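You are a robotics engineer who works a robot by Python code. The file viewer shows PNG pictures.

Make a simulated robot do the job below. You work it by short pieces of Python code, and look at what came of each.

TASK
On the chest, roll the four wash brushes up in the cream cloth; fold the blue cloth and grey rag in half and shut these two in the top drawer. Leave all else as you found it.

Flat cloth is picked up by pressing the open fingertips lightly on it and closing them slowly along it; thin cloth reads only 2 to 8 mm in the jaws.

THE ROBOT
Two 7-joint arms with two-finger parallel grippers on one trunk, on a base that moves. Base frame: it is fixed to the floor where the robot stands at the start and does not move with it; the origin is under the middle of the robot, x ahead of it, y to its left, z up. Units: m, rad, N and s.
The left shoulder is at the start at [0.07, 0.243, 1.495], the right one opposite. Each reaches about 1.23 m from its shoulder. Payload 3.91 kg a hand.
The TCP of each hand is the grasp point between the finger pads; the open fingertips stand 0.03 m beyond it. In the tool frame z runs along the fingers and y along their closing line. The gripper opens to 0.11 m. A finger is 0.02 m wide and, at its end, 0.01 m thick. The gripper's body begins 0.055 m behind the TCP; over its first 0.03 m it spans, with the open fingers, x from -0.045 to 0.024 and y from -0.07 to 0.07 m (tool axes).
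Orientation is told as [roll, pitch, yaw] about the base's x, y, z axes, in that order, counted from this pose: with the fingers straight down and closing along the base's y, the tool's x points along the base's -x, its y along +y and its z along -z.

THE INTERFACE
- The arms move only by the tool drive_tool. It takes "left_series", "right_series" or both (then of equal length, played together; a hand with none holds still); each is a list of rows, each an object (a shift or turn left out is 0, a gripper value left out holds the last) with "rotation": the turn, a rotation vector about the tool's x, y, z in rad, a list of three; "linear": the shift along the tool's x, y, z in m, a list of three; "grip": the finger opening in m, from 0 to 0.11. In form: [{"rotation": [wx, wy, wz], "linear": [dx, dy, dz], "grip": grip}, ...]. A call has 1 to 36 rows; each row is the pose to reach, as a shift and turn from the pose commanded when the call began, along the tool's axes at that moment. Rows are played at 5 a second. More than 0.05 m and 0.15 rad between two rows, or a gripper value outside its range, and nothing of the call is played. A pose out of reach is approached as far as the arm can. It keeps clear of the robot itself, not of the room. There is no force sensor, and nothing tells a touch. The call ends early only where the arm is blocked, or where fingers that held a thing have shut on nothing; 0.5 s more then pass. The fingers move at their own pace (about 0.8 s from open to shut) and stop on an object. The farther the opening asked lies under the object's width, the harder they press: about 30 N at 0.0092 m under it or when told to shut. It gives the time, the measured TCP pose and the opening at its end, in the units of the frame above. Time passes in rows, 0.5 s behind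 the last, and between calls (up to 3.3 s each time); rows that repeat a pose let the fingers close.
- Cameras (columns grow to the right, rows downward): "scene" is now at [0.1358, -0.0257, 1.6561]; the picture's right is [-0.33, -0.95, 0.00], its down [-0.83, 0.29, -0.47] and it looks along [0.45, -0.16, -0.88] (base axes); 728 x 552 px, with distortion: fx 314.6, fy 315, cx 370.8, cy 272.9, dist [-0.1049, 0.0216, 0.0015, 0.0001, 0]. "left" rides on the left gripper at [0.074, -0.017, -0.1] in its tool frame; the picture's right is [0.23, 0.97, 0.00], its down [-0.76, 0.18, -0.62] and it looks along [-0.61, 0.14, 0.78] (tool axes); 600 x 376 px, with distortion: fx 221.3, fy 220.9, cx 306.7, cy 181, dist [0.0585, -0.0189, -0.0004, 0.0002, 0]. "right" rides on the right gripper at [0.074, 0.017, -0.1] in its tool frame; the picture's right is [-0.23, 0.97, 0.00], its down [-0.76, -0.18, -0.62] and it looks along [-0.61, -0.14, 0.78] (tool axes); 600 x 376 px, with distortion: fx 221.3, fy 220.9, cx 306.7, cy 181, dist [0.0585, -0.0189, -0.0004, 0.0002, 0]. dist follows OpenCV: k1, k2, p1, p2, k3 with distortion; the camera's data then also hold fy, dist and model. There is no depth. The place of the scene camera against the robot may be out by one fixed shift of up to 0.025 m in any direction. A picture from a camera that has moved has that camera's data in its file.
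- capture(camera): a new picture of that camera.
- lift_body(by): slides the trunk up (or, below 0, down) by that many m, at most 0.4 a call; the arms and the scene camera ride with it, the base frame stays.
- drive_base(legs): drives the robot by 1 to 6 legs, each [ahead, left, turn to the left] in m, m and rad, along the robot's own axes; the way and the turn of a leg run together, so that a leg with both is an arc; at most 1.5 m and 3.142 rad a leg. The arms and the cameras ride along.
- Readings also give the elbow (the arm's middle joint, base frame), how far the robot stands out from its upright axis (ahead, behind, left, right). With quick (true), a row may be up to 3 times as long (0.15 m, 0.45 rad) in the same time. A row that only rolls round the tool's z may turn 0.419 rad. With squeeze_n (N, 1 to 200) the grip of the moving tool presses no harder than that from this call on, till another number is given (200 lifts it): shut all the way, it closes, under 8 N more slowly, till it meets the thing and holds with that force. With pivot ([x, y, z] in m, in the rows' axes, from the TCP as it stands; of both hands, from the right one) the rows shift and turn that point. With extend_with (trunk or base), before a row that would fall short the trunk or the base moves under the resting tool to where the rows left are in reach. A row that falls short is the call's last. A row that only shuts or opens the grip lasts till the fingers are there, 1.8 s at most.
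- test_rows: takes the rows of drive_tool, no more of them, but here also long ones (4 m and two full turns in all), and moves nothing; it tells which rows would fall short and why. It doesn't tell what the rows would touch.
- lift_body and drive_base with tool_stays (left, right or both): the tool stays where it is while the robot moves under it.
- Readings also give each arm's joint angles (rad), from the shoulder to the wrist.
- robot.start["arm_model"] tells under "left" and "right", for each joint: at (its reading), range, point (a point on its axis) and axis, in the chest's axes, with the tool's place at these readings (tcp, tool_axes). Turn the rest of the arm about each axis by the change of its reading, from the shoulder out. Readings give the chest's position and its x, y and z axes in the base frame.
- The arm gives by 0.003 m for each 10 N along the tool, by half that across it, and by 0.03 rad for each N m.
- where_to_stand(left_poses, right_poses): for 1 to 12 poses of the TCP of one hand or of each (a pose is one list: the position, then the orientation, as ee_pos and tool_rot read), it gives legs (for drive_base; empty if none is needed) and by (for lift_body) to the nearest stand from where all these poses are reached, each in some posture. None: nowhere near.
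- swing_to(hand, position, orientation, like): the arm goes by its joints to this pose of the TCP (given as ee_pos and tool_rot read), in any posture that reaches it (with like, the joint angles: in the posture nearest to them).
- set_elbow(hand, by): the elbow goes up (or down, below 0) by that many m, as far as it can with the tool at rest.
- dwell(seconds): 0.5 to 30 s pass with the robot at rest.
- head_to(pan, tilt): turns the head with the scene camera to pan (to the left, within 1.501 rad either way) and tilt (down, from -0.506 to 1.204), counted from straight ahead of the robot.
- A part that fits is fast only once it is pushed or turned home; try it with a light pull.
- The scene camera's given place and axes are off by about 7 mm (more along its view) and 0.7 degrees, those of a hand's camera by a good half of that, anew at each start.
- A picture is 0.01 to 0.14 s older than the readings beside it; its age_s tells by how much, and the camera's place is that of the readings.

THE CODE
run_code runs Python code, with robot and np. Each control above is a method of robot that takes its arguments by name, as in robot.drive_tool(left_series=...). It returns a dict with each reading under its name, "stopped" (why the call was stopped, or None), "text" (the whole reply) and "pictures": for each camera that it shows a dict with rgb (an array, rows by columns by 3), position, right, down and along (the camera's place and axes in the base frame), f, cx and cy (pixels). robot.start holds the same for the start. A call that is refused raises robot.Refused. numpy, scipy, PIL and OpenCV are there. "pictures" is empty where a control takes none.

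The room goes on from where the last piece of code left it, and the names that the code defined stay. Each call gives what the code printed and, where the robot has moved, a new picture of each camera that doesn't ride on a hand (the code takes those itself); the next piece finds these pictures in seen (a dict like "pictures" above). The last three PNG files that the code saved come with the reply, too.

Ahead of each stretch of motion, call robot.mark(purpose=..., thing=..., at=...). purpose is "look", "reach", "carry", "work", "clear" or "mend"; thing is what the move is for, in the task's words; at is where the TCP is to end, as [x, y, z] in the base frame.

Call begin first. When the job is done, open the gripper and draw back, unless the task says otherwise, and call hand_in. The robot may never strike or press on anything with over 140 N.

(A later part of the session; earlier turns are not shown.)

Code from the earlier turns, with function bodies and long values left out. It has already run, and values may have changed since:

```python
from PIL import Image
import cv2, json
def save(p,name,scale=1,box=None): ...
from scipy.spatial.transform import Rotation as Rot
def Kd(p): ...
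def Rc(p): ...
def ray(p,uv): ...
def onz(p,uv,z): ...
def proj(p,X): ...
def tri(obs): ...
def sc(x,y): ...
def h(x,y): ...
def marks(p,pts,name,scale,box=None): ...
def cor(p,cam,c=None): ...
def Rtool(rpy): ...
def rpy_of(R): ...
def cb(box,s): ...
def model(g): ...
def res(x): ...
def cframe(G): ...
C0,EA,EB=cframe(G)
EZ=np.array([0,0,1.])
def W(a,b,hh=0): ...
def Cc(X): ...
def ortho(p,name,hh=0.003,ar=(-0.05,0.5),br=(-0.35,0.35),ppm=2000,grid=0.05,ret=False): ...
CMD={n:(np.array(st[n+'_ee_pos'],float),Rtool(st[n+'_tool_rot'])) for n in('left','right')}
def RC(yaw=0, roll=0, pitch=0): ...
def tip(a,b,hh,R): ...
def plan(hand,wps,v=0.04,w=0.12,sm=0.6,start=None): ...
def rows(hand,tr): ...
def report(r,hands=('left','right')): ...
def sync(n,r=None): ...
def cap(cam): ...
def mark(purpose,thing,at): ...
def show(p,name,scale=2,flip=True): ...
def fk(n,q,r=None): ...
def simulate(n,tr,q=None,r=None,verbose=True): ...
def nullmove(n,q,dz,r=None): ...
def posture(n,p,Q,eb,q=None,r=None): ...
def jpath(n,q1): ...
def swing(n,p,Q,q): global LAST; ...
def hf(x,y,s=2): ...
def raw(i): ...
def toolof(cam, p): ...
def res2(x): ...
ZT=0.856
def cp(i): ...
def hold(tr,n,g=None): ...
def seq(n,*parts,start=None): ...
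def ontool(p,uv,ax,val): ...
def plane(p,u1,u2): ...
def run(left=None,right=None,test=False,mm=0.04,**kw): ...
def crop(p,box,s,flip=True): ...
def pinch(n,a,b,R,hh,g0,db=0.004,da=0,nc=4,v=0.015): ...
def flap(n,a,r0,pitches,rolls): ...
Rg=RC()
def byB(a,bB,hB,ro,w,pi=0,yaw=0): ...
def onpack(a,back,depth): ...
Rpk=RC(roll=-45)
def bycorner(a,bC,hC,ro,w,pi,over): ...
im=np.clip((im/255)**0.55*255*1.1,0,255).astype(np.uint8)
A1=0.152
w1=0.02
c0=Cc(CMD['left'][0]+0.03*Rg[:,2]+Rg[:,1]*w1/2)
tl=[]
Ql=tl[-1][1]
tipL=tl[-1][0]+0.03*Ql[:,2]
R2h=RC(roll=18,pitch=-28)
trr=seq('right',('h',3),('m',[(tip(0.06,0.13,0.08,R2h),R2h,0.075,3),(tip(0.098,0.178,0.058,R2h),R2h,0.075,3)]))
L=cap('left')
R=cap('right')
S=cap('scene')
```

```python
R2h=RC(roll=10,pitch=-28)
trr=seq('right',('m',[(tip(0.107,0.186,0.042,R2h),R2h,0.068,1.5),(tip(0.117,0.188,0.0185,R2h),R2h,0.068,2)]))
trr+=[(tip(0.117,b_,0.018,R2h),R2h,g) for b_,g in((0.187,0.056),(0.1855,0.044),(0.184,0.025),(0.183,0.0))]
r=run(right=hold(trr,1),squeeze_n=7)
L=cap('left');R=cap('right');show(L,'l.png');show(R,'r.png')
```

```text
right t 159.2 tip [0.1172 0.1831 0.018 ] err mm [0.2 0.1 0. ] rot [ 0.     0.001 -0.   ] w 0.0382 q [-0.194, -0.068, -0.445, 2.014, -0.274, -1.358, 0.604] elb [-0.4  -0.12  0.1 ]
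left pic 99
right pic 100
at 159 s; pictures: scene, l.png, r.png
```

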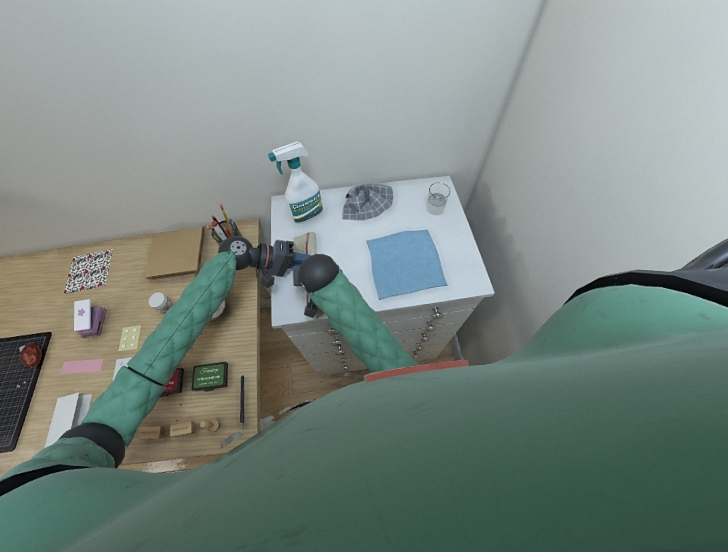

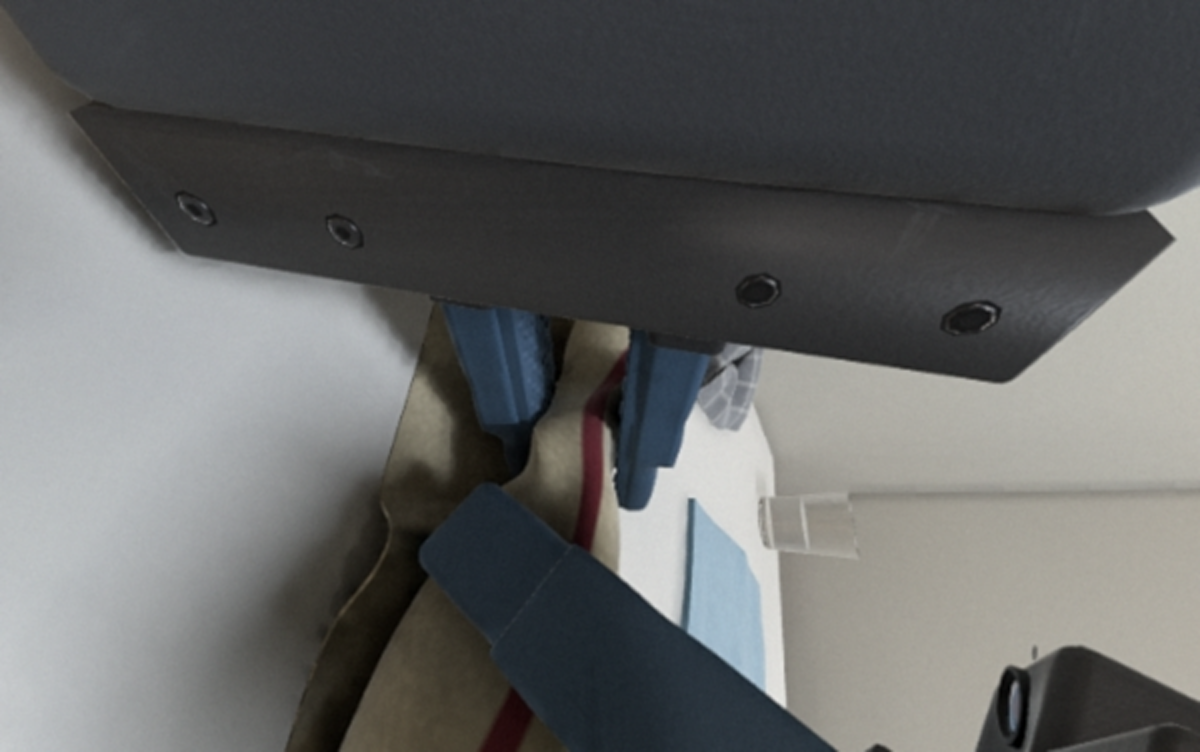

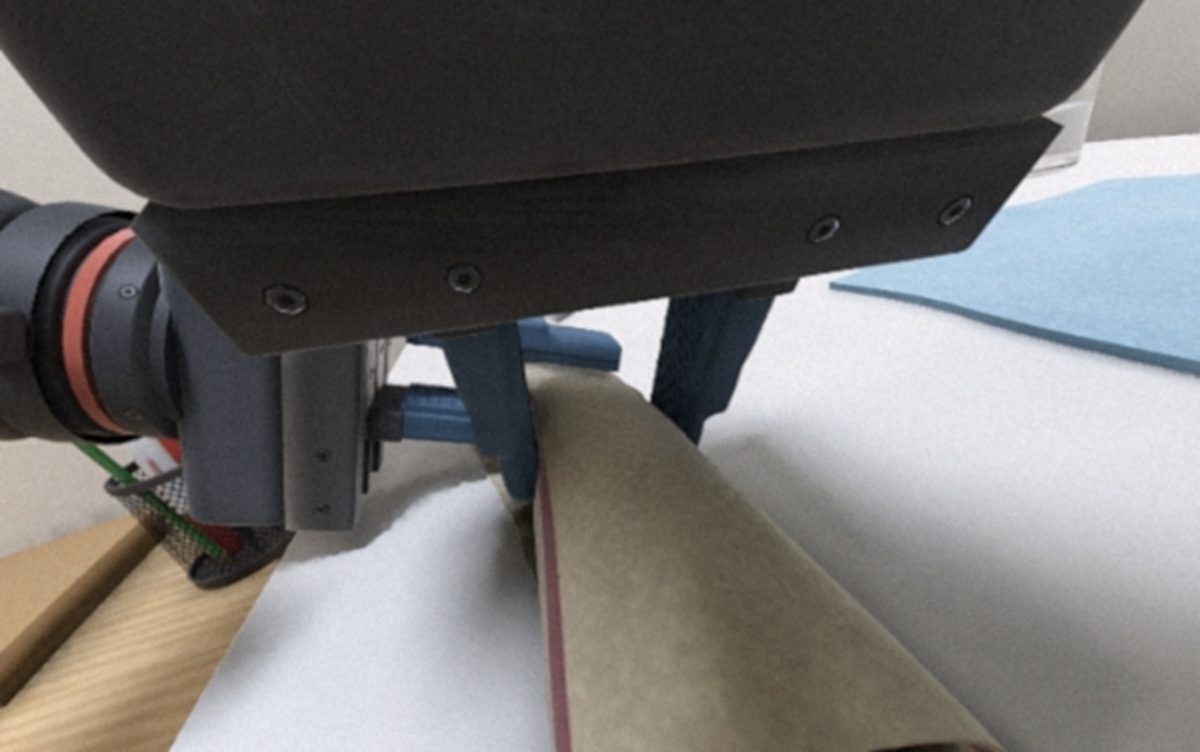

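```python
pL,Ql=CMD['left']
tl=[(pL-Ql[:,1]*0.002,Ql,0.031),(pL-Ql[:,1]*0.004,Ql,0.031),(pL-Ql[:,1]*0.0045-Ql[:,2]*0.002,Ql,0.031)]
tl+=seq('left',('m',[(pL-Ql[:,1]*0.005-Ql[:,2]*0.045,Ql,0.031,2),(tip(0.225,0.275,0.075,Rpk),Rpk,0.04)]),start=tl[-1])
trr=seq('right',('h',7))
for s in (0.08,0.3,0.52,0.74,0.93,1):
    Q=RC(roll=10-37*s,pitch=-28);trr.append((tip(0.117+0.003*s,0.183+0.010*s,0.018+0.0045*s*s,Q),Q,0.0))
simulate('right',trr)
mark('work','roll the cream cloth up',trr[-1][0])
r=run(left=tl,right=trr)
L=cap('left');R=cap('right');S=cap('scene');show(L,'l.png');show(R,'r.png');Image.fromarray(crop(S,(260,200,400,330),8,False)).save('s.png')
```

```text
right sim end q [-0.03 -0.12 -0.64  1.79 -0.79 -1.73  0.53] elbow [-0.325 -0.073  0.103] min b -0.117 min h 0.102 max err 0.0 margin [0.97 0.29 1.92 0.51 2.08 0.28 2.4 ]
left t 162.4 tip [0.2247 0.2748 0.0747] err mm [-0.3 -0.  -0.4] rot [-0.004  0.001 -0.001] w 0.0401 q [0.499, 0.63, -0.822, 1.669, 1.487, -1.222, 0.394] elb [-0.23  0.65  0.25]
right t 162.4 tip [0.1201 0.1928 0.0222] err mm [ 0.1 -0.  -0.4] rot [-0.007  0.    -0.002] w 0.0319 q [-0.042, -0.112, -0.646, 1.805, -0.799, -1.735, 0.529] elb [-0.33 -0.08  0.1 ]
left pic 101
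right pic 102
scene pic 103
at 162 s; pictures: scene, l.png, r.png, s.png
```

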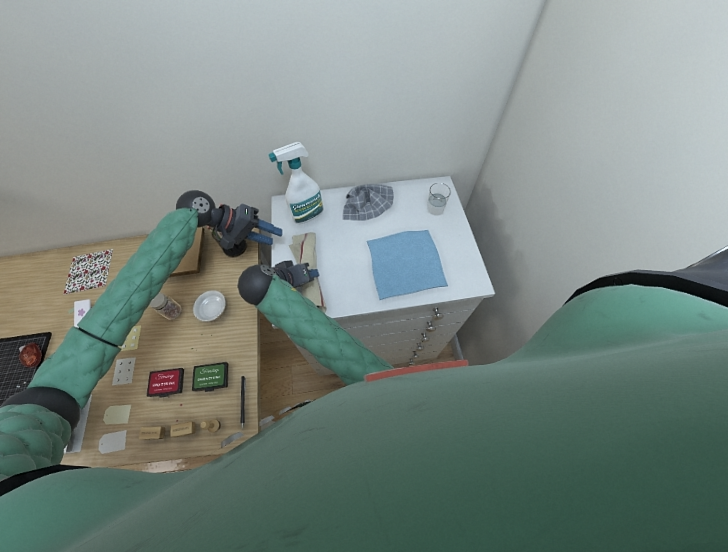

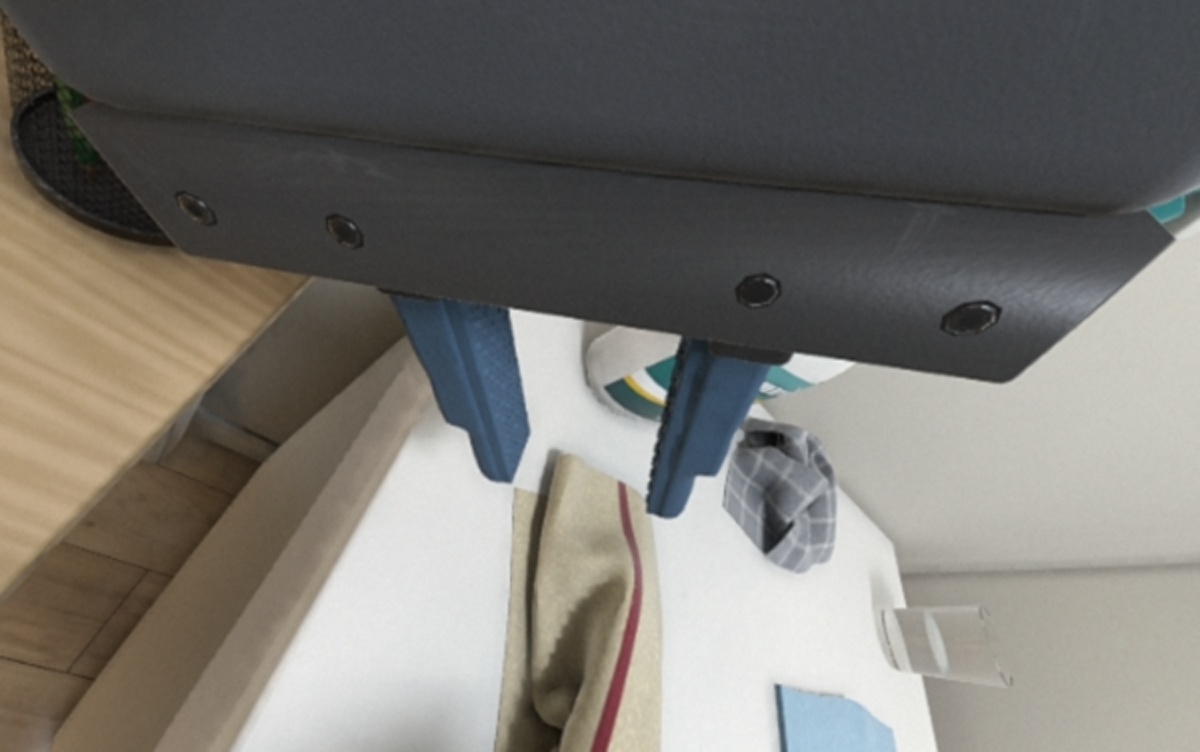

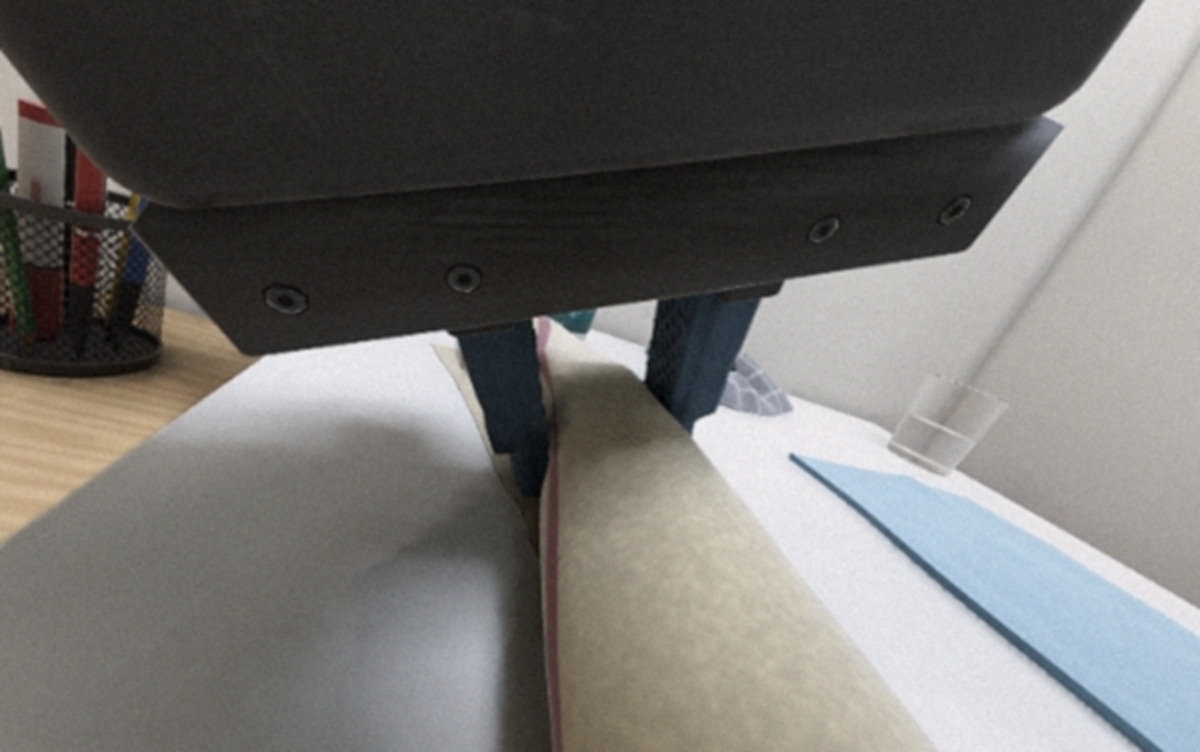

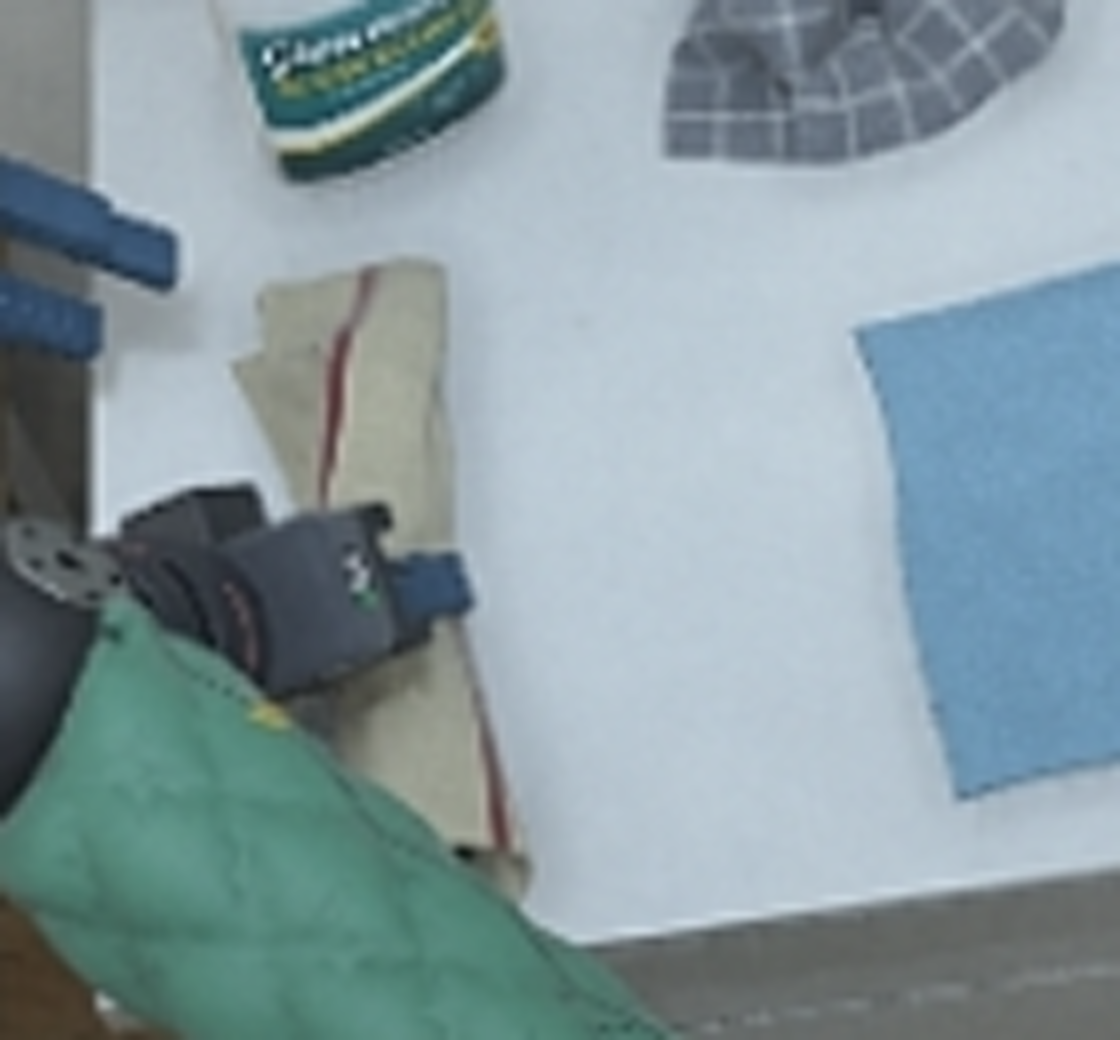

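```python
pR,Qr=CMD['right']
trr=[(pR+0.002*EZ+0.001*EB,Qr,0.075),(pR+0.007*EZ+0.004*EB,Qr,0.075),(pR+0.014*EZ+0.008*EB,Qr,0.075),(pR+0.026*EZ+0.012*EB,Qr,0.075)]
Ra=RC(roll=-15,pitch=-28);Rw2=RC(roll=0,pitch=-35)
trr+=seq('right',('m',[(tip(0.09,0.195,0.075,Ra),Ra,0.07,2),(tip(-0.005,0.18,0.05,Rw2),Rw2,0.06)]),start=trr[-1])
simulate('right',trr)
mark('clear','cream cloth',trr[-1][0])
r=run(right=trr,squeeze_n=200)
L=cap('left');R=cap('right');S=cap('scene');show(L,'l.png');show(R,'r.png');ortho(S,'s.png',0.012,(-0.02,0.3),(0.06,0.32),3500,0.02)
```

```text
right sim end q [-0.35 -0.   -0.67  2.15 -0.63 -1.41  0.73] elbow [-0.481 -0.161  0.122] min b -0.161 min h 0.104 max err 0.0001 margin [0.8  0.27 1.89 0.37 2.06 0.24 2.27]
right t 164.9 tip [-0.0047  0.1798  0.0494] err mm [ 0.2 -0.2 -0.7] rot [-0.002 -0.003 -0.005] w 0.0596 q [-0.335, 0.026, -0.698, 2.154, -0.635, -1.424, 0.764] elb [-0.47 -0.18  0.12]
left pic 104
right pic 105
scene pic 106
at 165 s; pictures: scene, l.png, r.png, s.png
```

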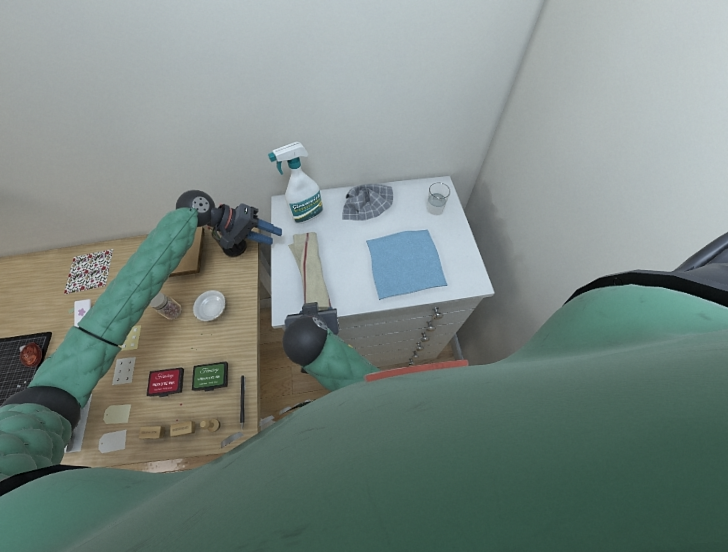

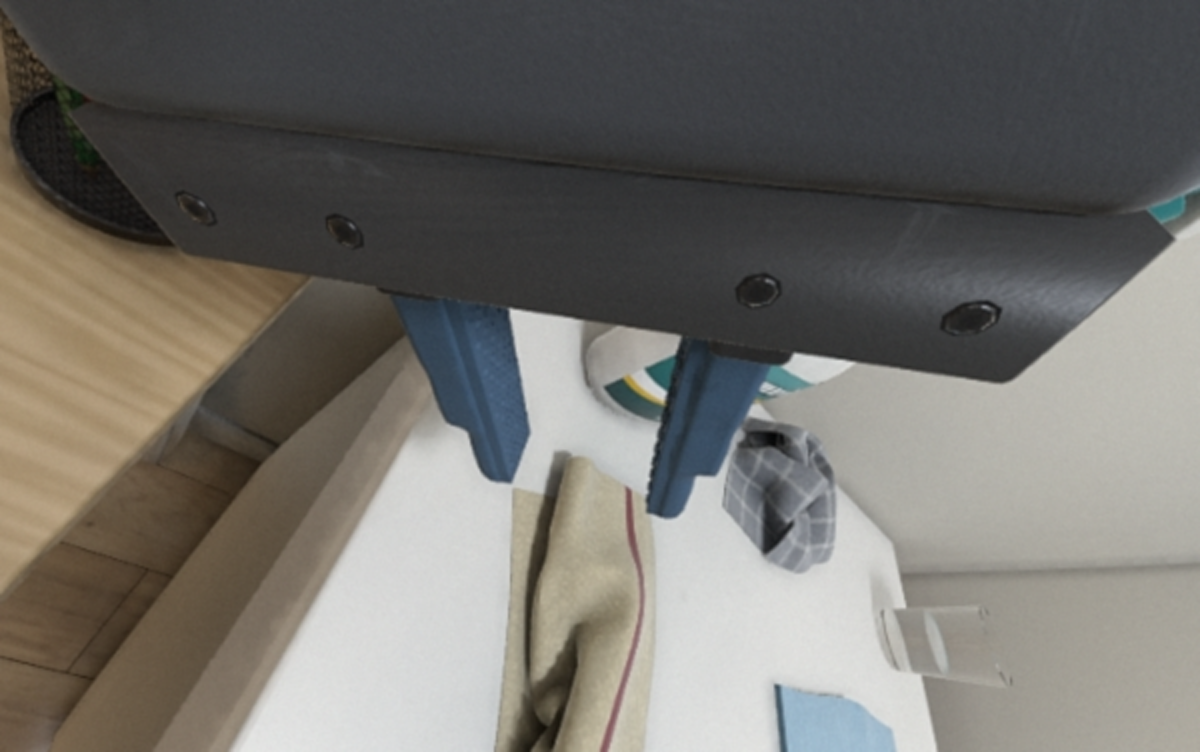

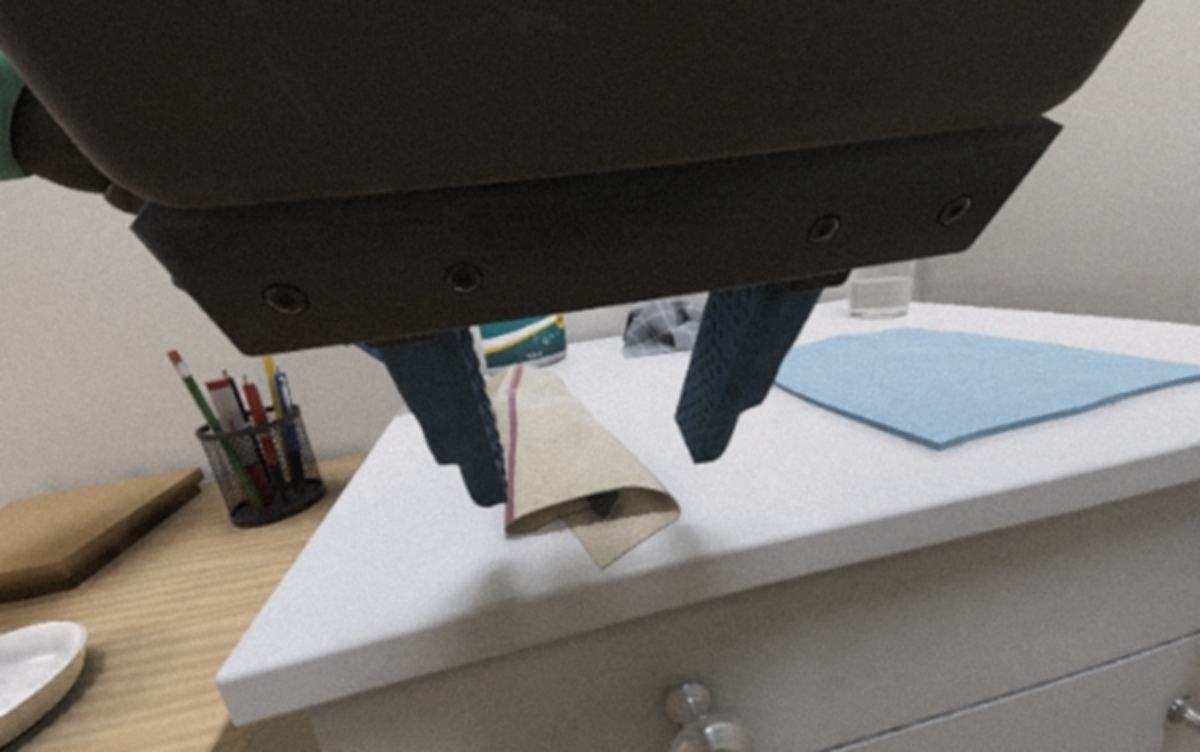

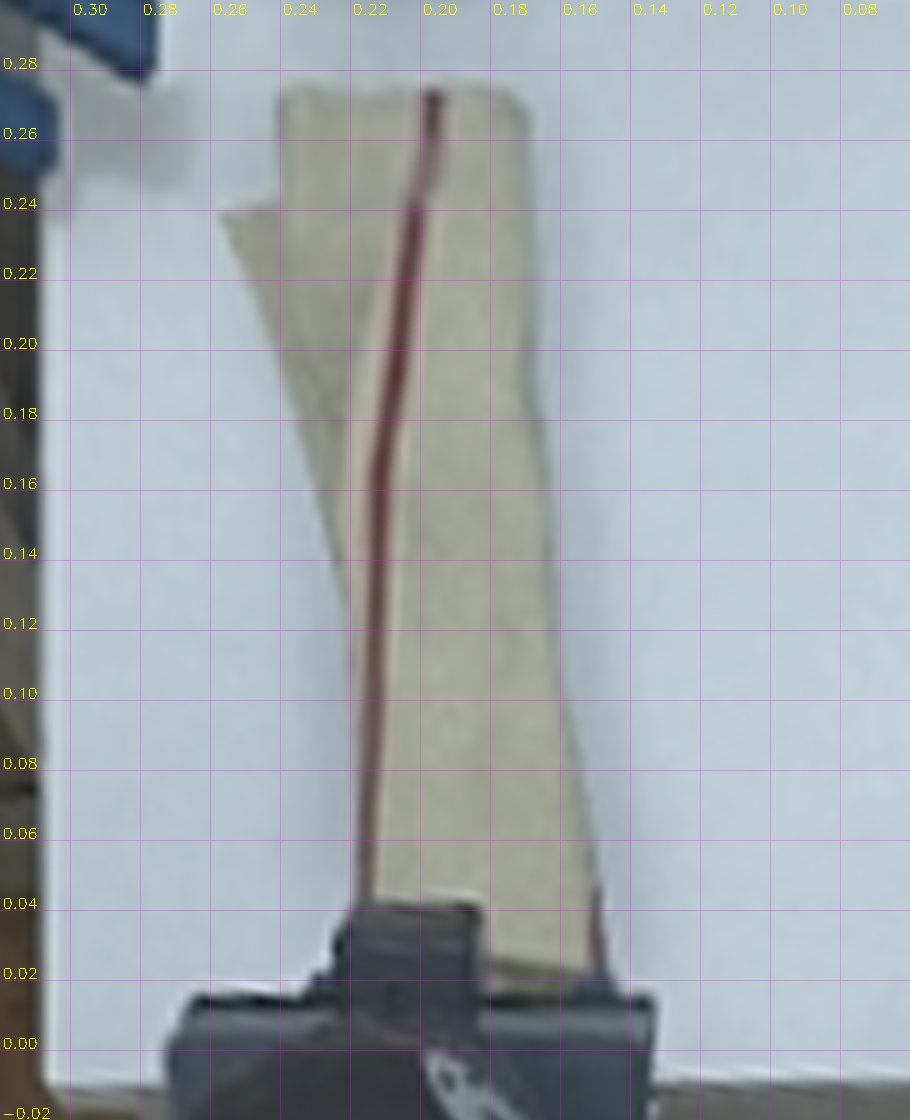

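```python
im=crop(raw(105),(245,225,350,295),12).astype(float)
im=np.clip((im/255)**0.55*255*1.1,0,255).astype(np.uint8);Image.fromarray(im).save('r.png')
Image.fromarray(crop(raw(104),(220,210,350,376),6)).save('l.png')
for hh in(0.008,0.014,0.02):print(hh,'black end',Cc(onz(cp(105),hf(603,512),ZT+hh)))
print('mouth',[Cc(onz(cp(105),hf(*uv),ZT+hh)) for uv,hh in(((603,568),0.004),((680,513),0.01),((507,532),0.012),((620,486),0.025))])
```

```text
0.008 black end [0.0263 0.1754 0.008 ]
0.014 black end [0.017  0.1769 0.014 ]
0.02 black end [0.0077 0.1783 0.02  ]
mouth [array([-0.0024,  0.1826,  0.004 ]), array([0.0111, 0.147 , 0.01  ]), array([0.021 , 0.2156, 0.012 ]), array([0.0151, 0.1692, 0.025 ])]
at 165 s; pictures: r.png, l.png
```

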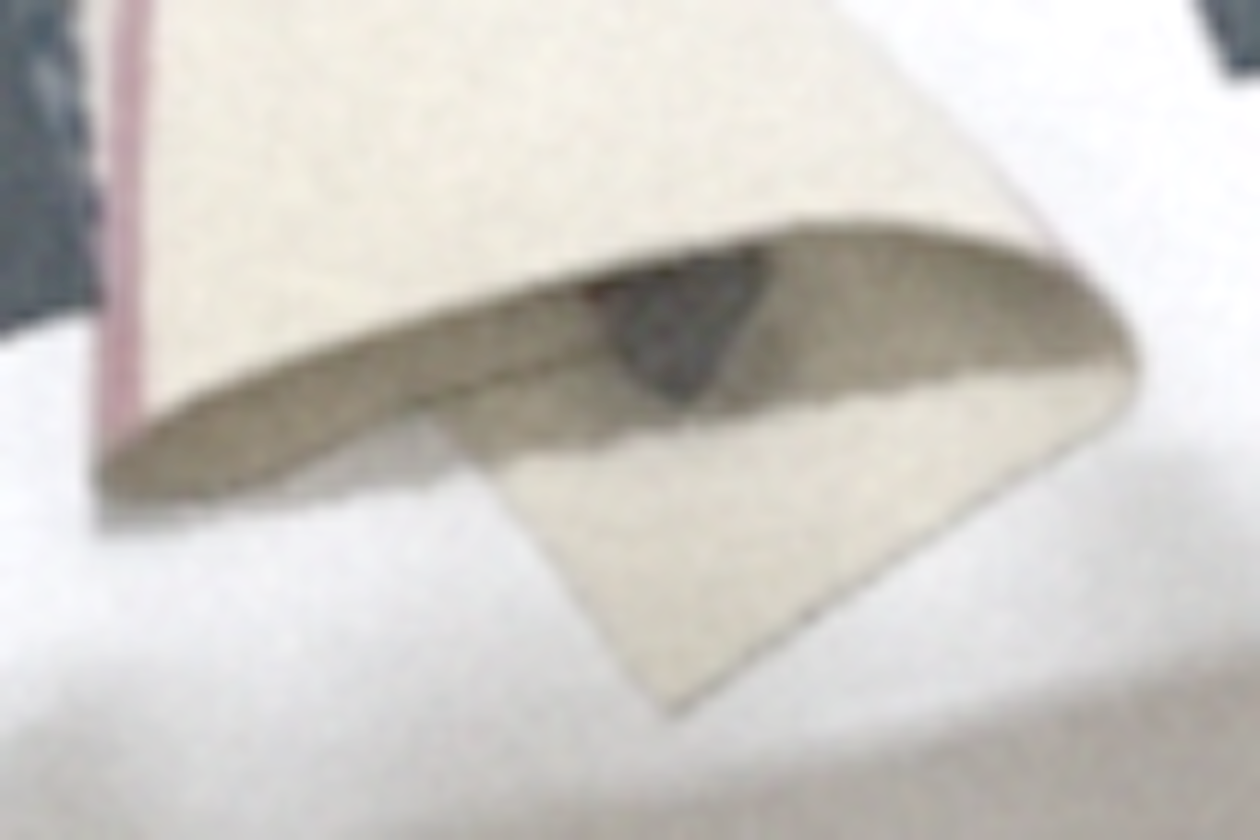

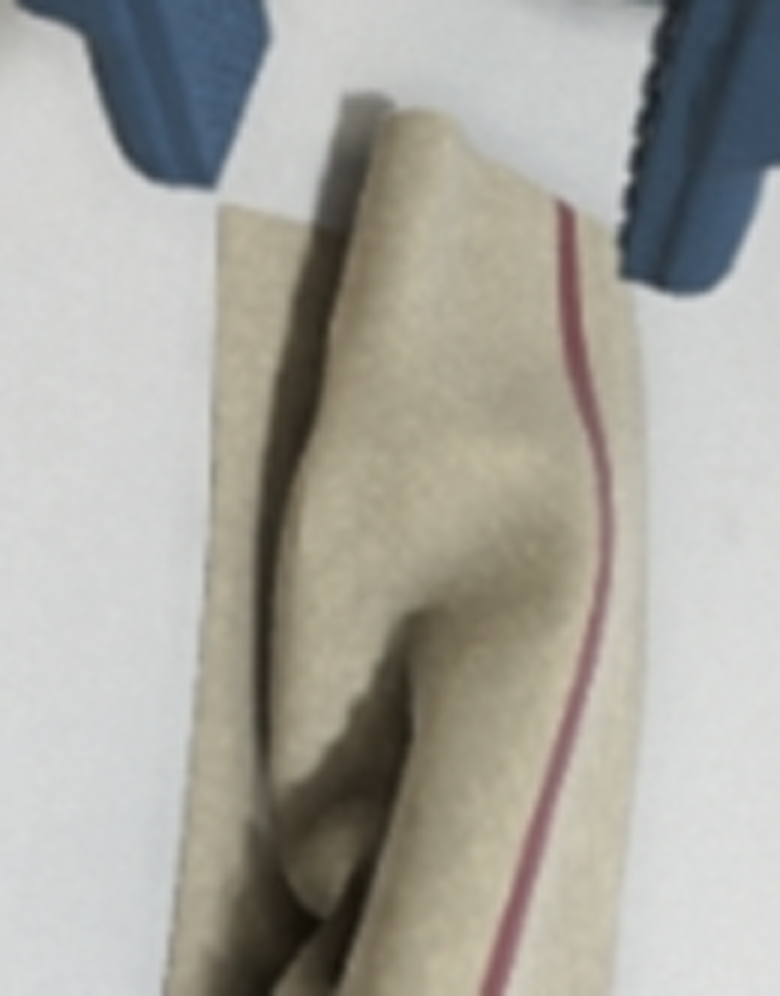

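```python
Rl=Rot.from_euler('z',5,degrees=True).as_matrix()@RC(pitch=-68)
camT=np.array([0.074,0.017,-0.1])
pl=W(-0.075,0.173,0.021)-Rl@camT
print('tip',Cc(pl+0.03*Rl[:,2]))
mid=RC(pitch=-50)
trr=seq('right',('m',[(tip(0.02,0.17,0.062,mid),mid,0.06),(pl,Rl,0.06)]))
o=simulate('right',trr);print(o[-1][3])
mark('look','inside of the rolled cream cloth',pl)
r=run(right=trr)
R=cap('right');show(R,'r.png')
im=crop(R,(220,200,380,330),9).astype(float)
im=np.clip((im/255)**0.55*255*1.1,0,255).astype(np.uint8);Image.fromarray(im).save('r2.png')
```

```text
tip [0.0742 0.169  0.0409]
right sim end q [-0.28  0.18 -0.74  1.99 -1.07 -0.95  1.15] elbow [-0.428 -0.251  0.116] min b -0.251 min h 0.116 max err 0.0 margin [0.82 0.46 1.83 0.37 1.79 0.67 1.85]
[-0.1291  0.1513  0.1233]
right t 166.6 tip [0.0744 0.1692 0.041 ] err mm [0.2 0.1 0. ] rot [ 0.003 -0.002 -0.   ] w 0.0596 q [-0.279, 0.188, -0.745, 1.995, -1.08, -0.956, 1.164] elb [-0.43 -0.26  0.12]
right pic 107
at 167 s; pictures: scene, r.png, r2.png
```

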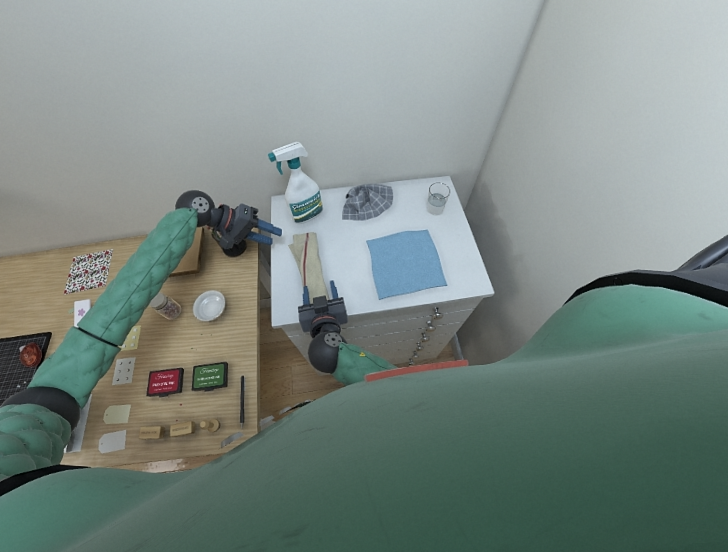

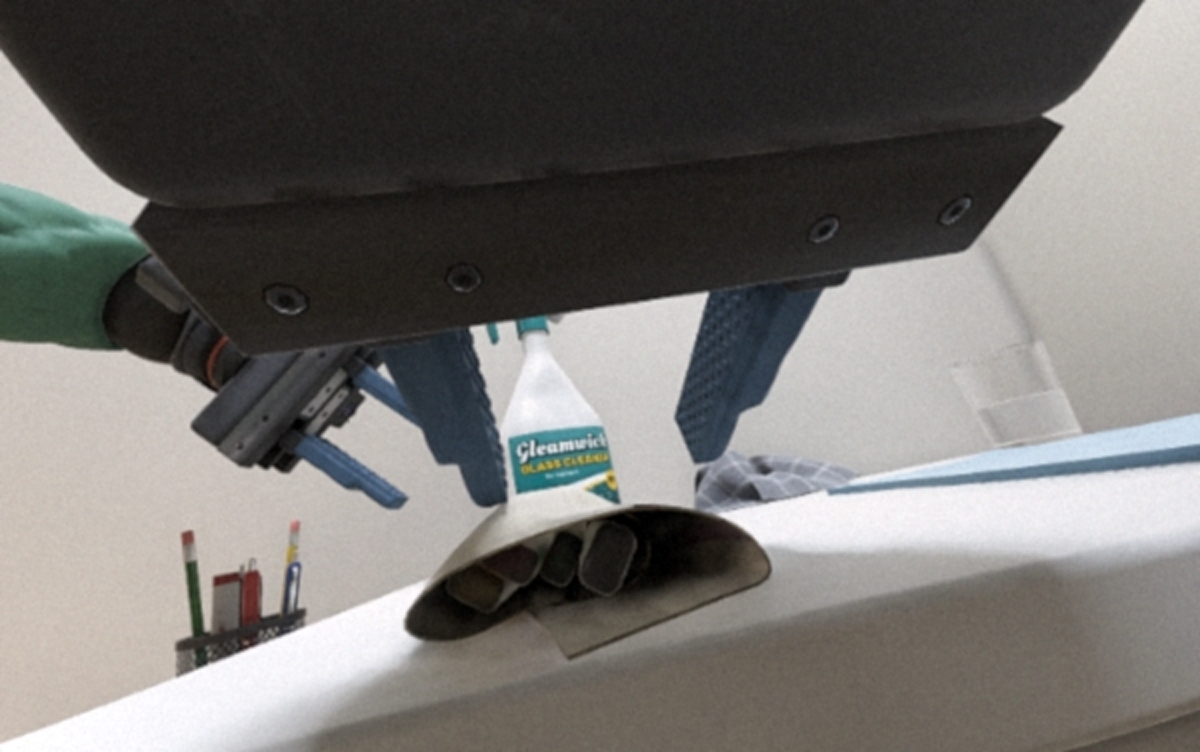

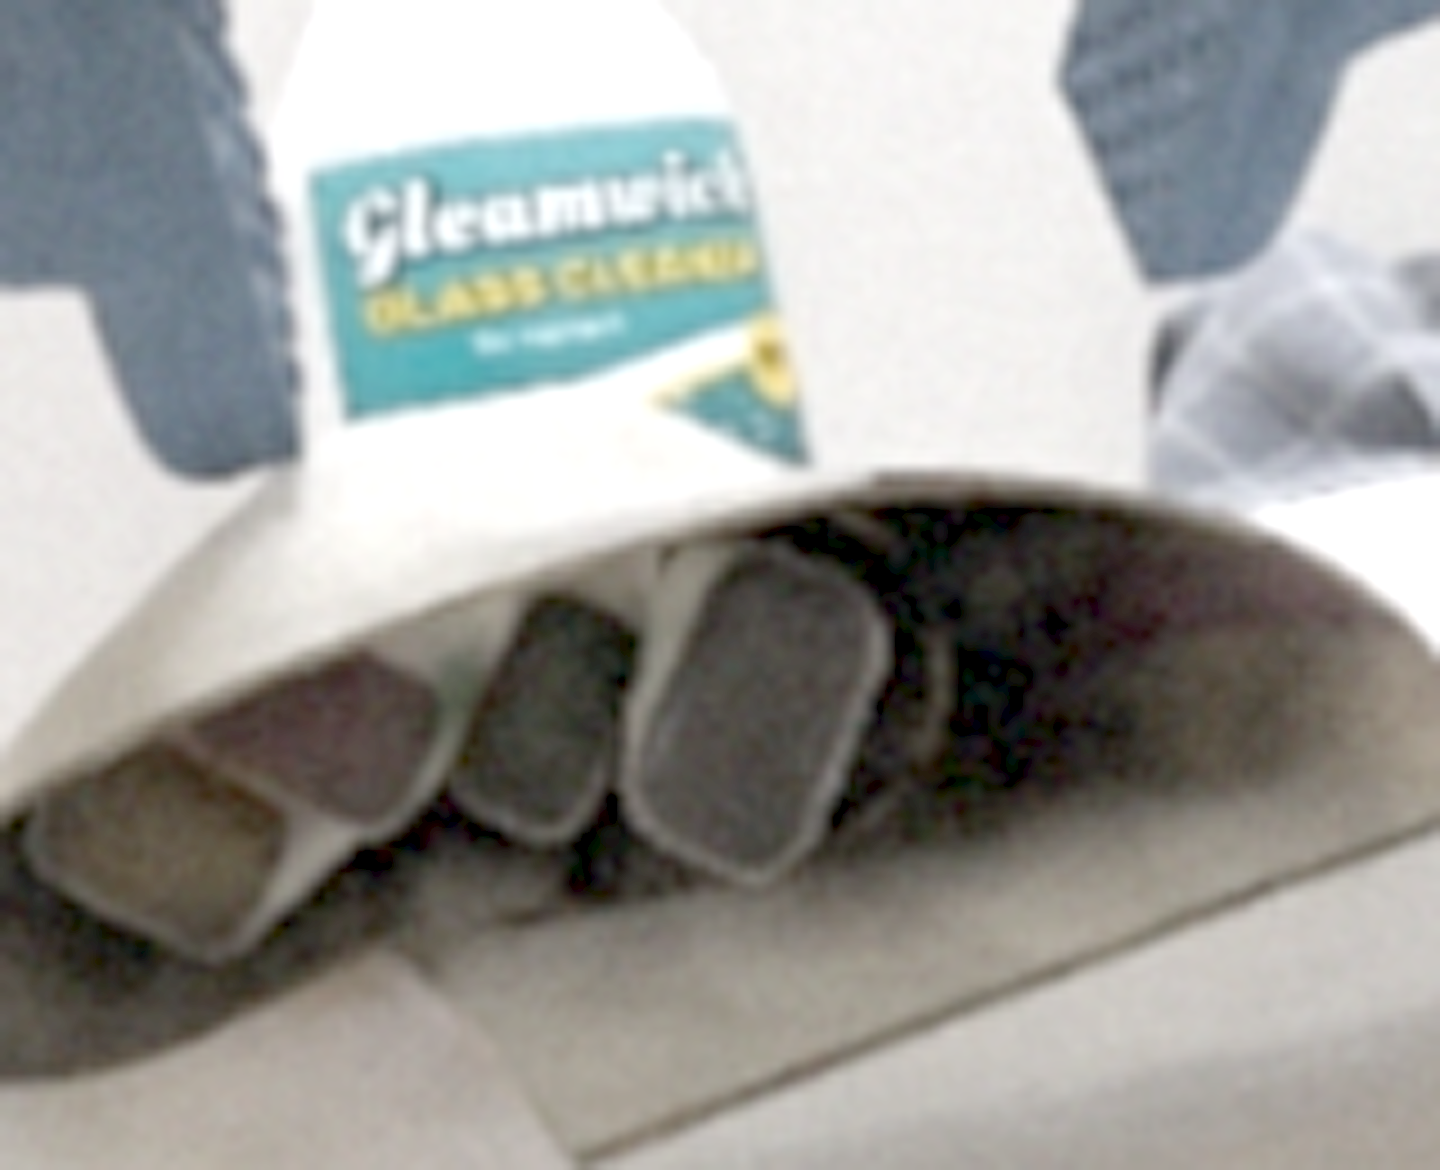

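```python
ims=[np.asarray(robot.capture(camera='right')['pictures']['right']['rgb']).astype(float) for _ in range(6)]
print(np.abs(ims[0]-ims[1]).mean())
A=np.mean(ims,0)[::-1,::-1][240:335,195:395]
A=cv2.GaussianBlur(A,(0,0),0.5)
A=cv2.resize(A,None,fx=8,fy=8,interpolation=cv2.INTER_CUBIC)
Image.fromarray(np.clip((np.clip(A,0,255)/70)**0.6*255,0,255).astype(np.uint8)).save('r2.png')
```

```text
11.247632978723404
at 167 s; pictures: r2.png
```

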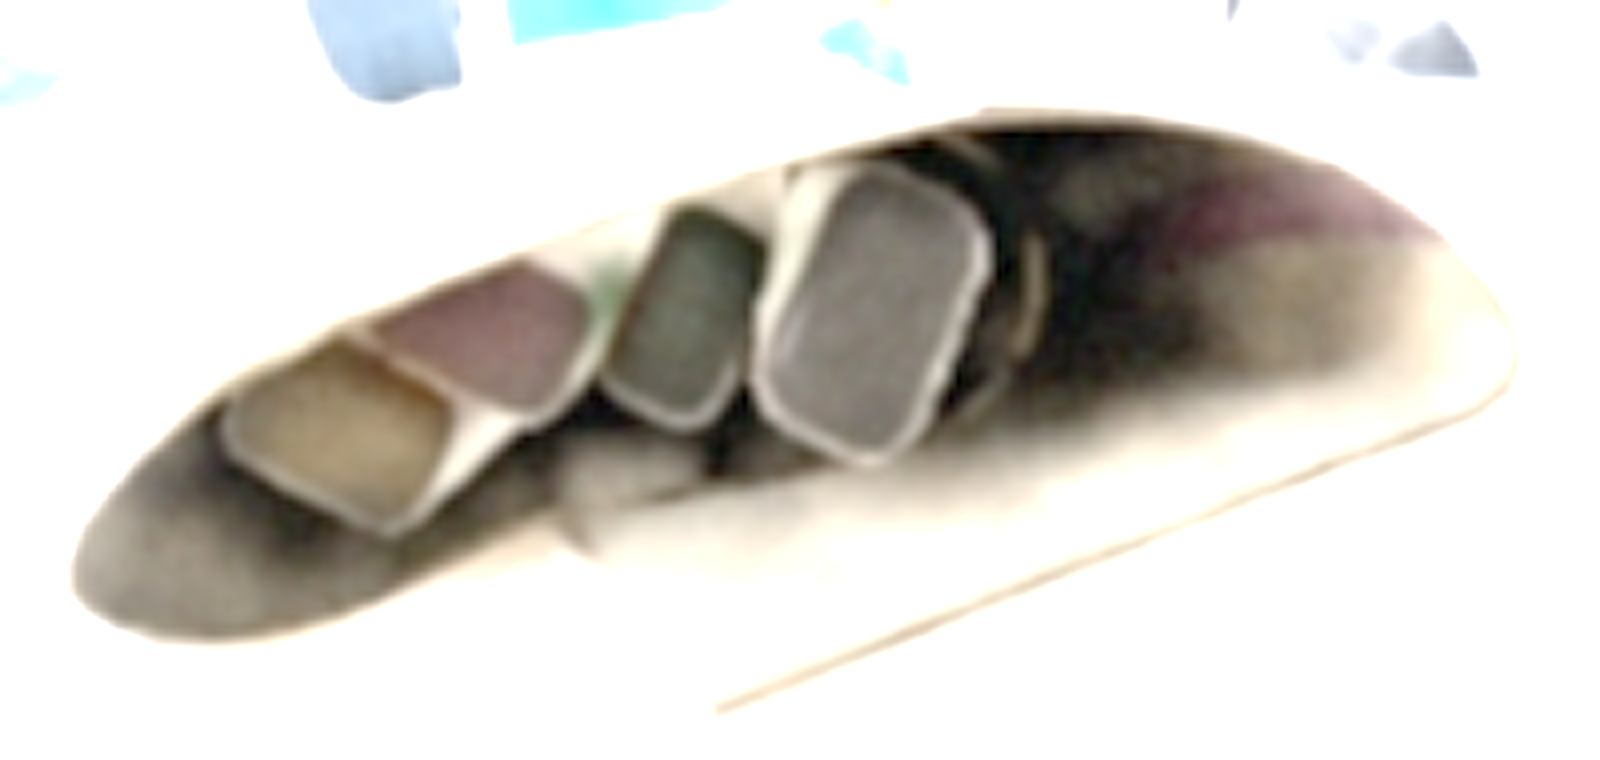

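```python
S=cap('scene');ortho(S,'s.png',0.006,(-0.02,0.48),(-0.32,0.2),2400,0.02)
RbL=RC(yaw=2,roll=-6);RbR=RC(yaw=2,roll=6)
tl=seq('left',('m',[(tip(0.215,0.15,0.09,RC(roll=-25)),RC(roll=-25),0.04),(tip(0.21,0.008,0.04,RbL),RbL,0.04)]))
Ra=RC(pitch=-45)
trr=seq('right',('m',[(tip(0.085,0.13,0.075,RC(pitch=-58)),RC(pitch=-58),0.05),(tip(0.17,-0.05,0.075,RC(pitch=-25)),RC(pitch=-25),0.04),(tip(0.221,-0.157,0.04,RbR),RbR,0.04)]))
print(len(tl),len(trr));simulate('left',tl);simulate('right',trr)
```

```text
scene pic 108
9 12
left sim end q [ 0.72  0.19 -1.26  1.59  0.79 -1.57  1.08] elbow [-0.063  0.45   0.243] min b 0.45 min h 0.243 max err 0.0001 margin [1.69 0.59 1.31 0.76 1.49 0.44 1.92]
right sim end q [ 0.03  0.42 -0.1   1.91  0.54 -1.82  0.4 ] elbow [-0.232 -0.361  0.145] min b -0.361 min h 0.114 max err 0.0001 margin [0.88 0.58 1.87 0.31 1.95 0.18 1.98]
at 167 s; pictures: s.png
```

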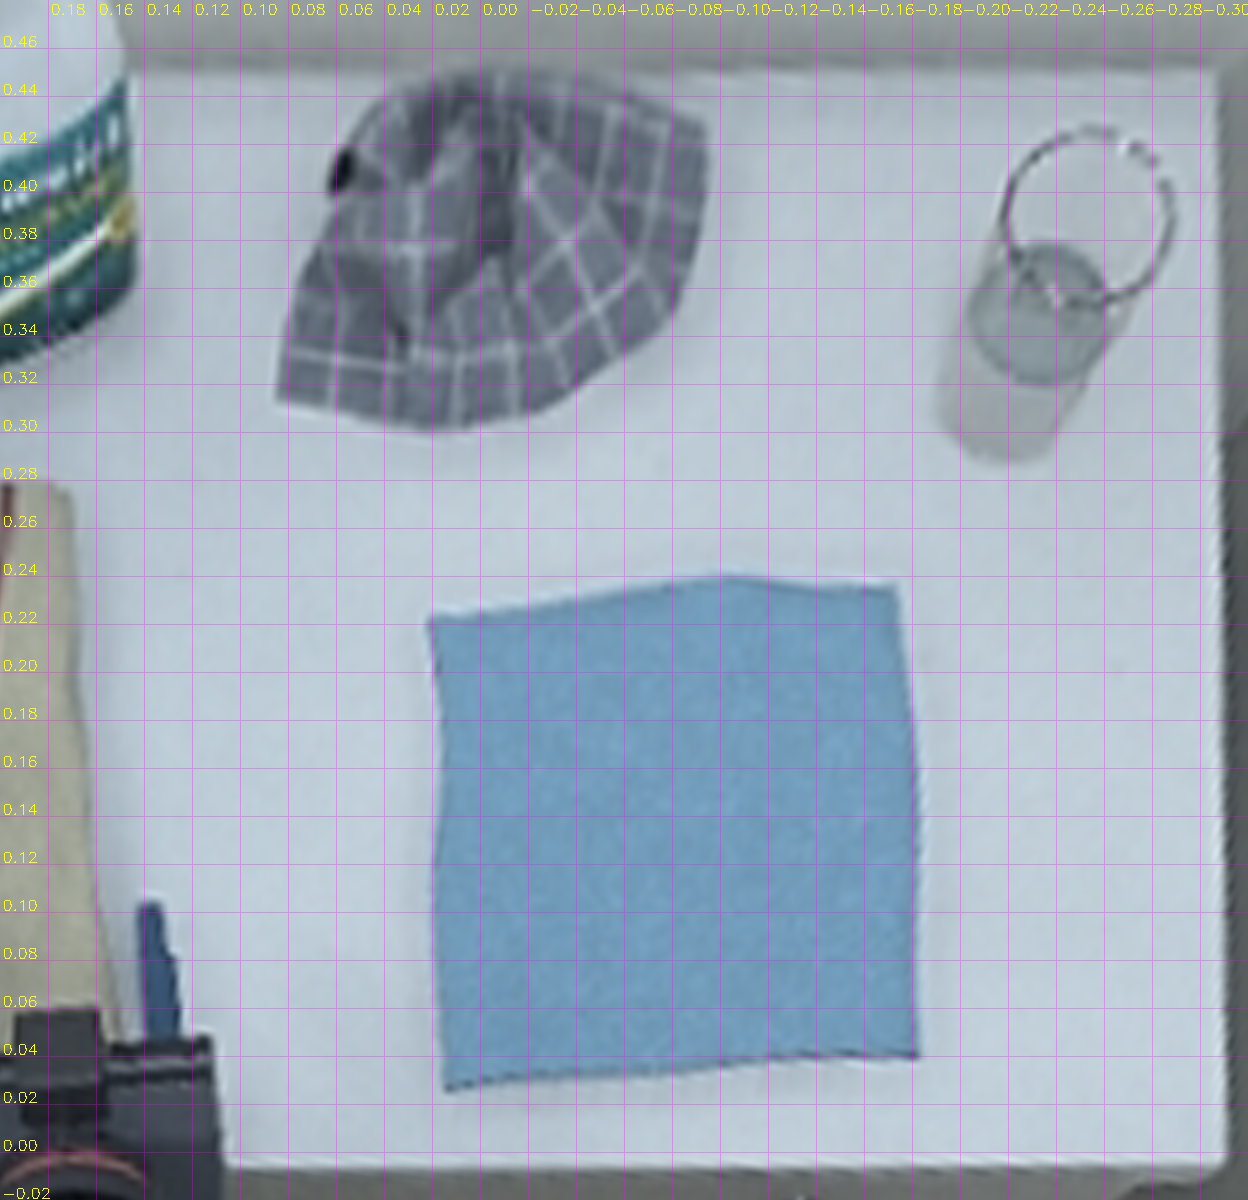

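```python
import inspect
p=cap('scene')
show(p,'s1')
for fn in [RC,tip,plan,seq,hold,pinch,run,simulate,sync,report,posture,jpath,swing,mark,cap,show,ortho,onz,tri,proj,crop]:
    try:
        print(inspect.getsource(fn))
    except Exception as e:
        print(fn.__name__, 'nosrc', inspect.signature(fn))
```

```text
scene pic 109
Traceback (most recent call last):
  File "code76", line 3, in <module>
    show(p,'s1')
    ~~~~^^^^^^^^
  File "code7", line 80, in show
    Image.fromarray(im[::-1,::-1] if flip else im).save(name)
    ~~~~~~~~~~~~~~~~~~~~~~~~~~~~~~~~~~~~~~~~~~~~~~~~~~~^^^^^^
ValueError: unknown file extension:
at 167 s; pictures: none, as the robot has not moved
```

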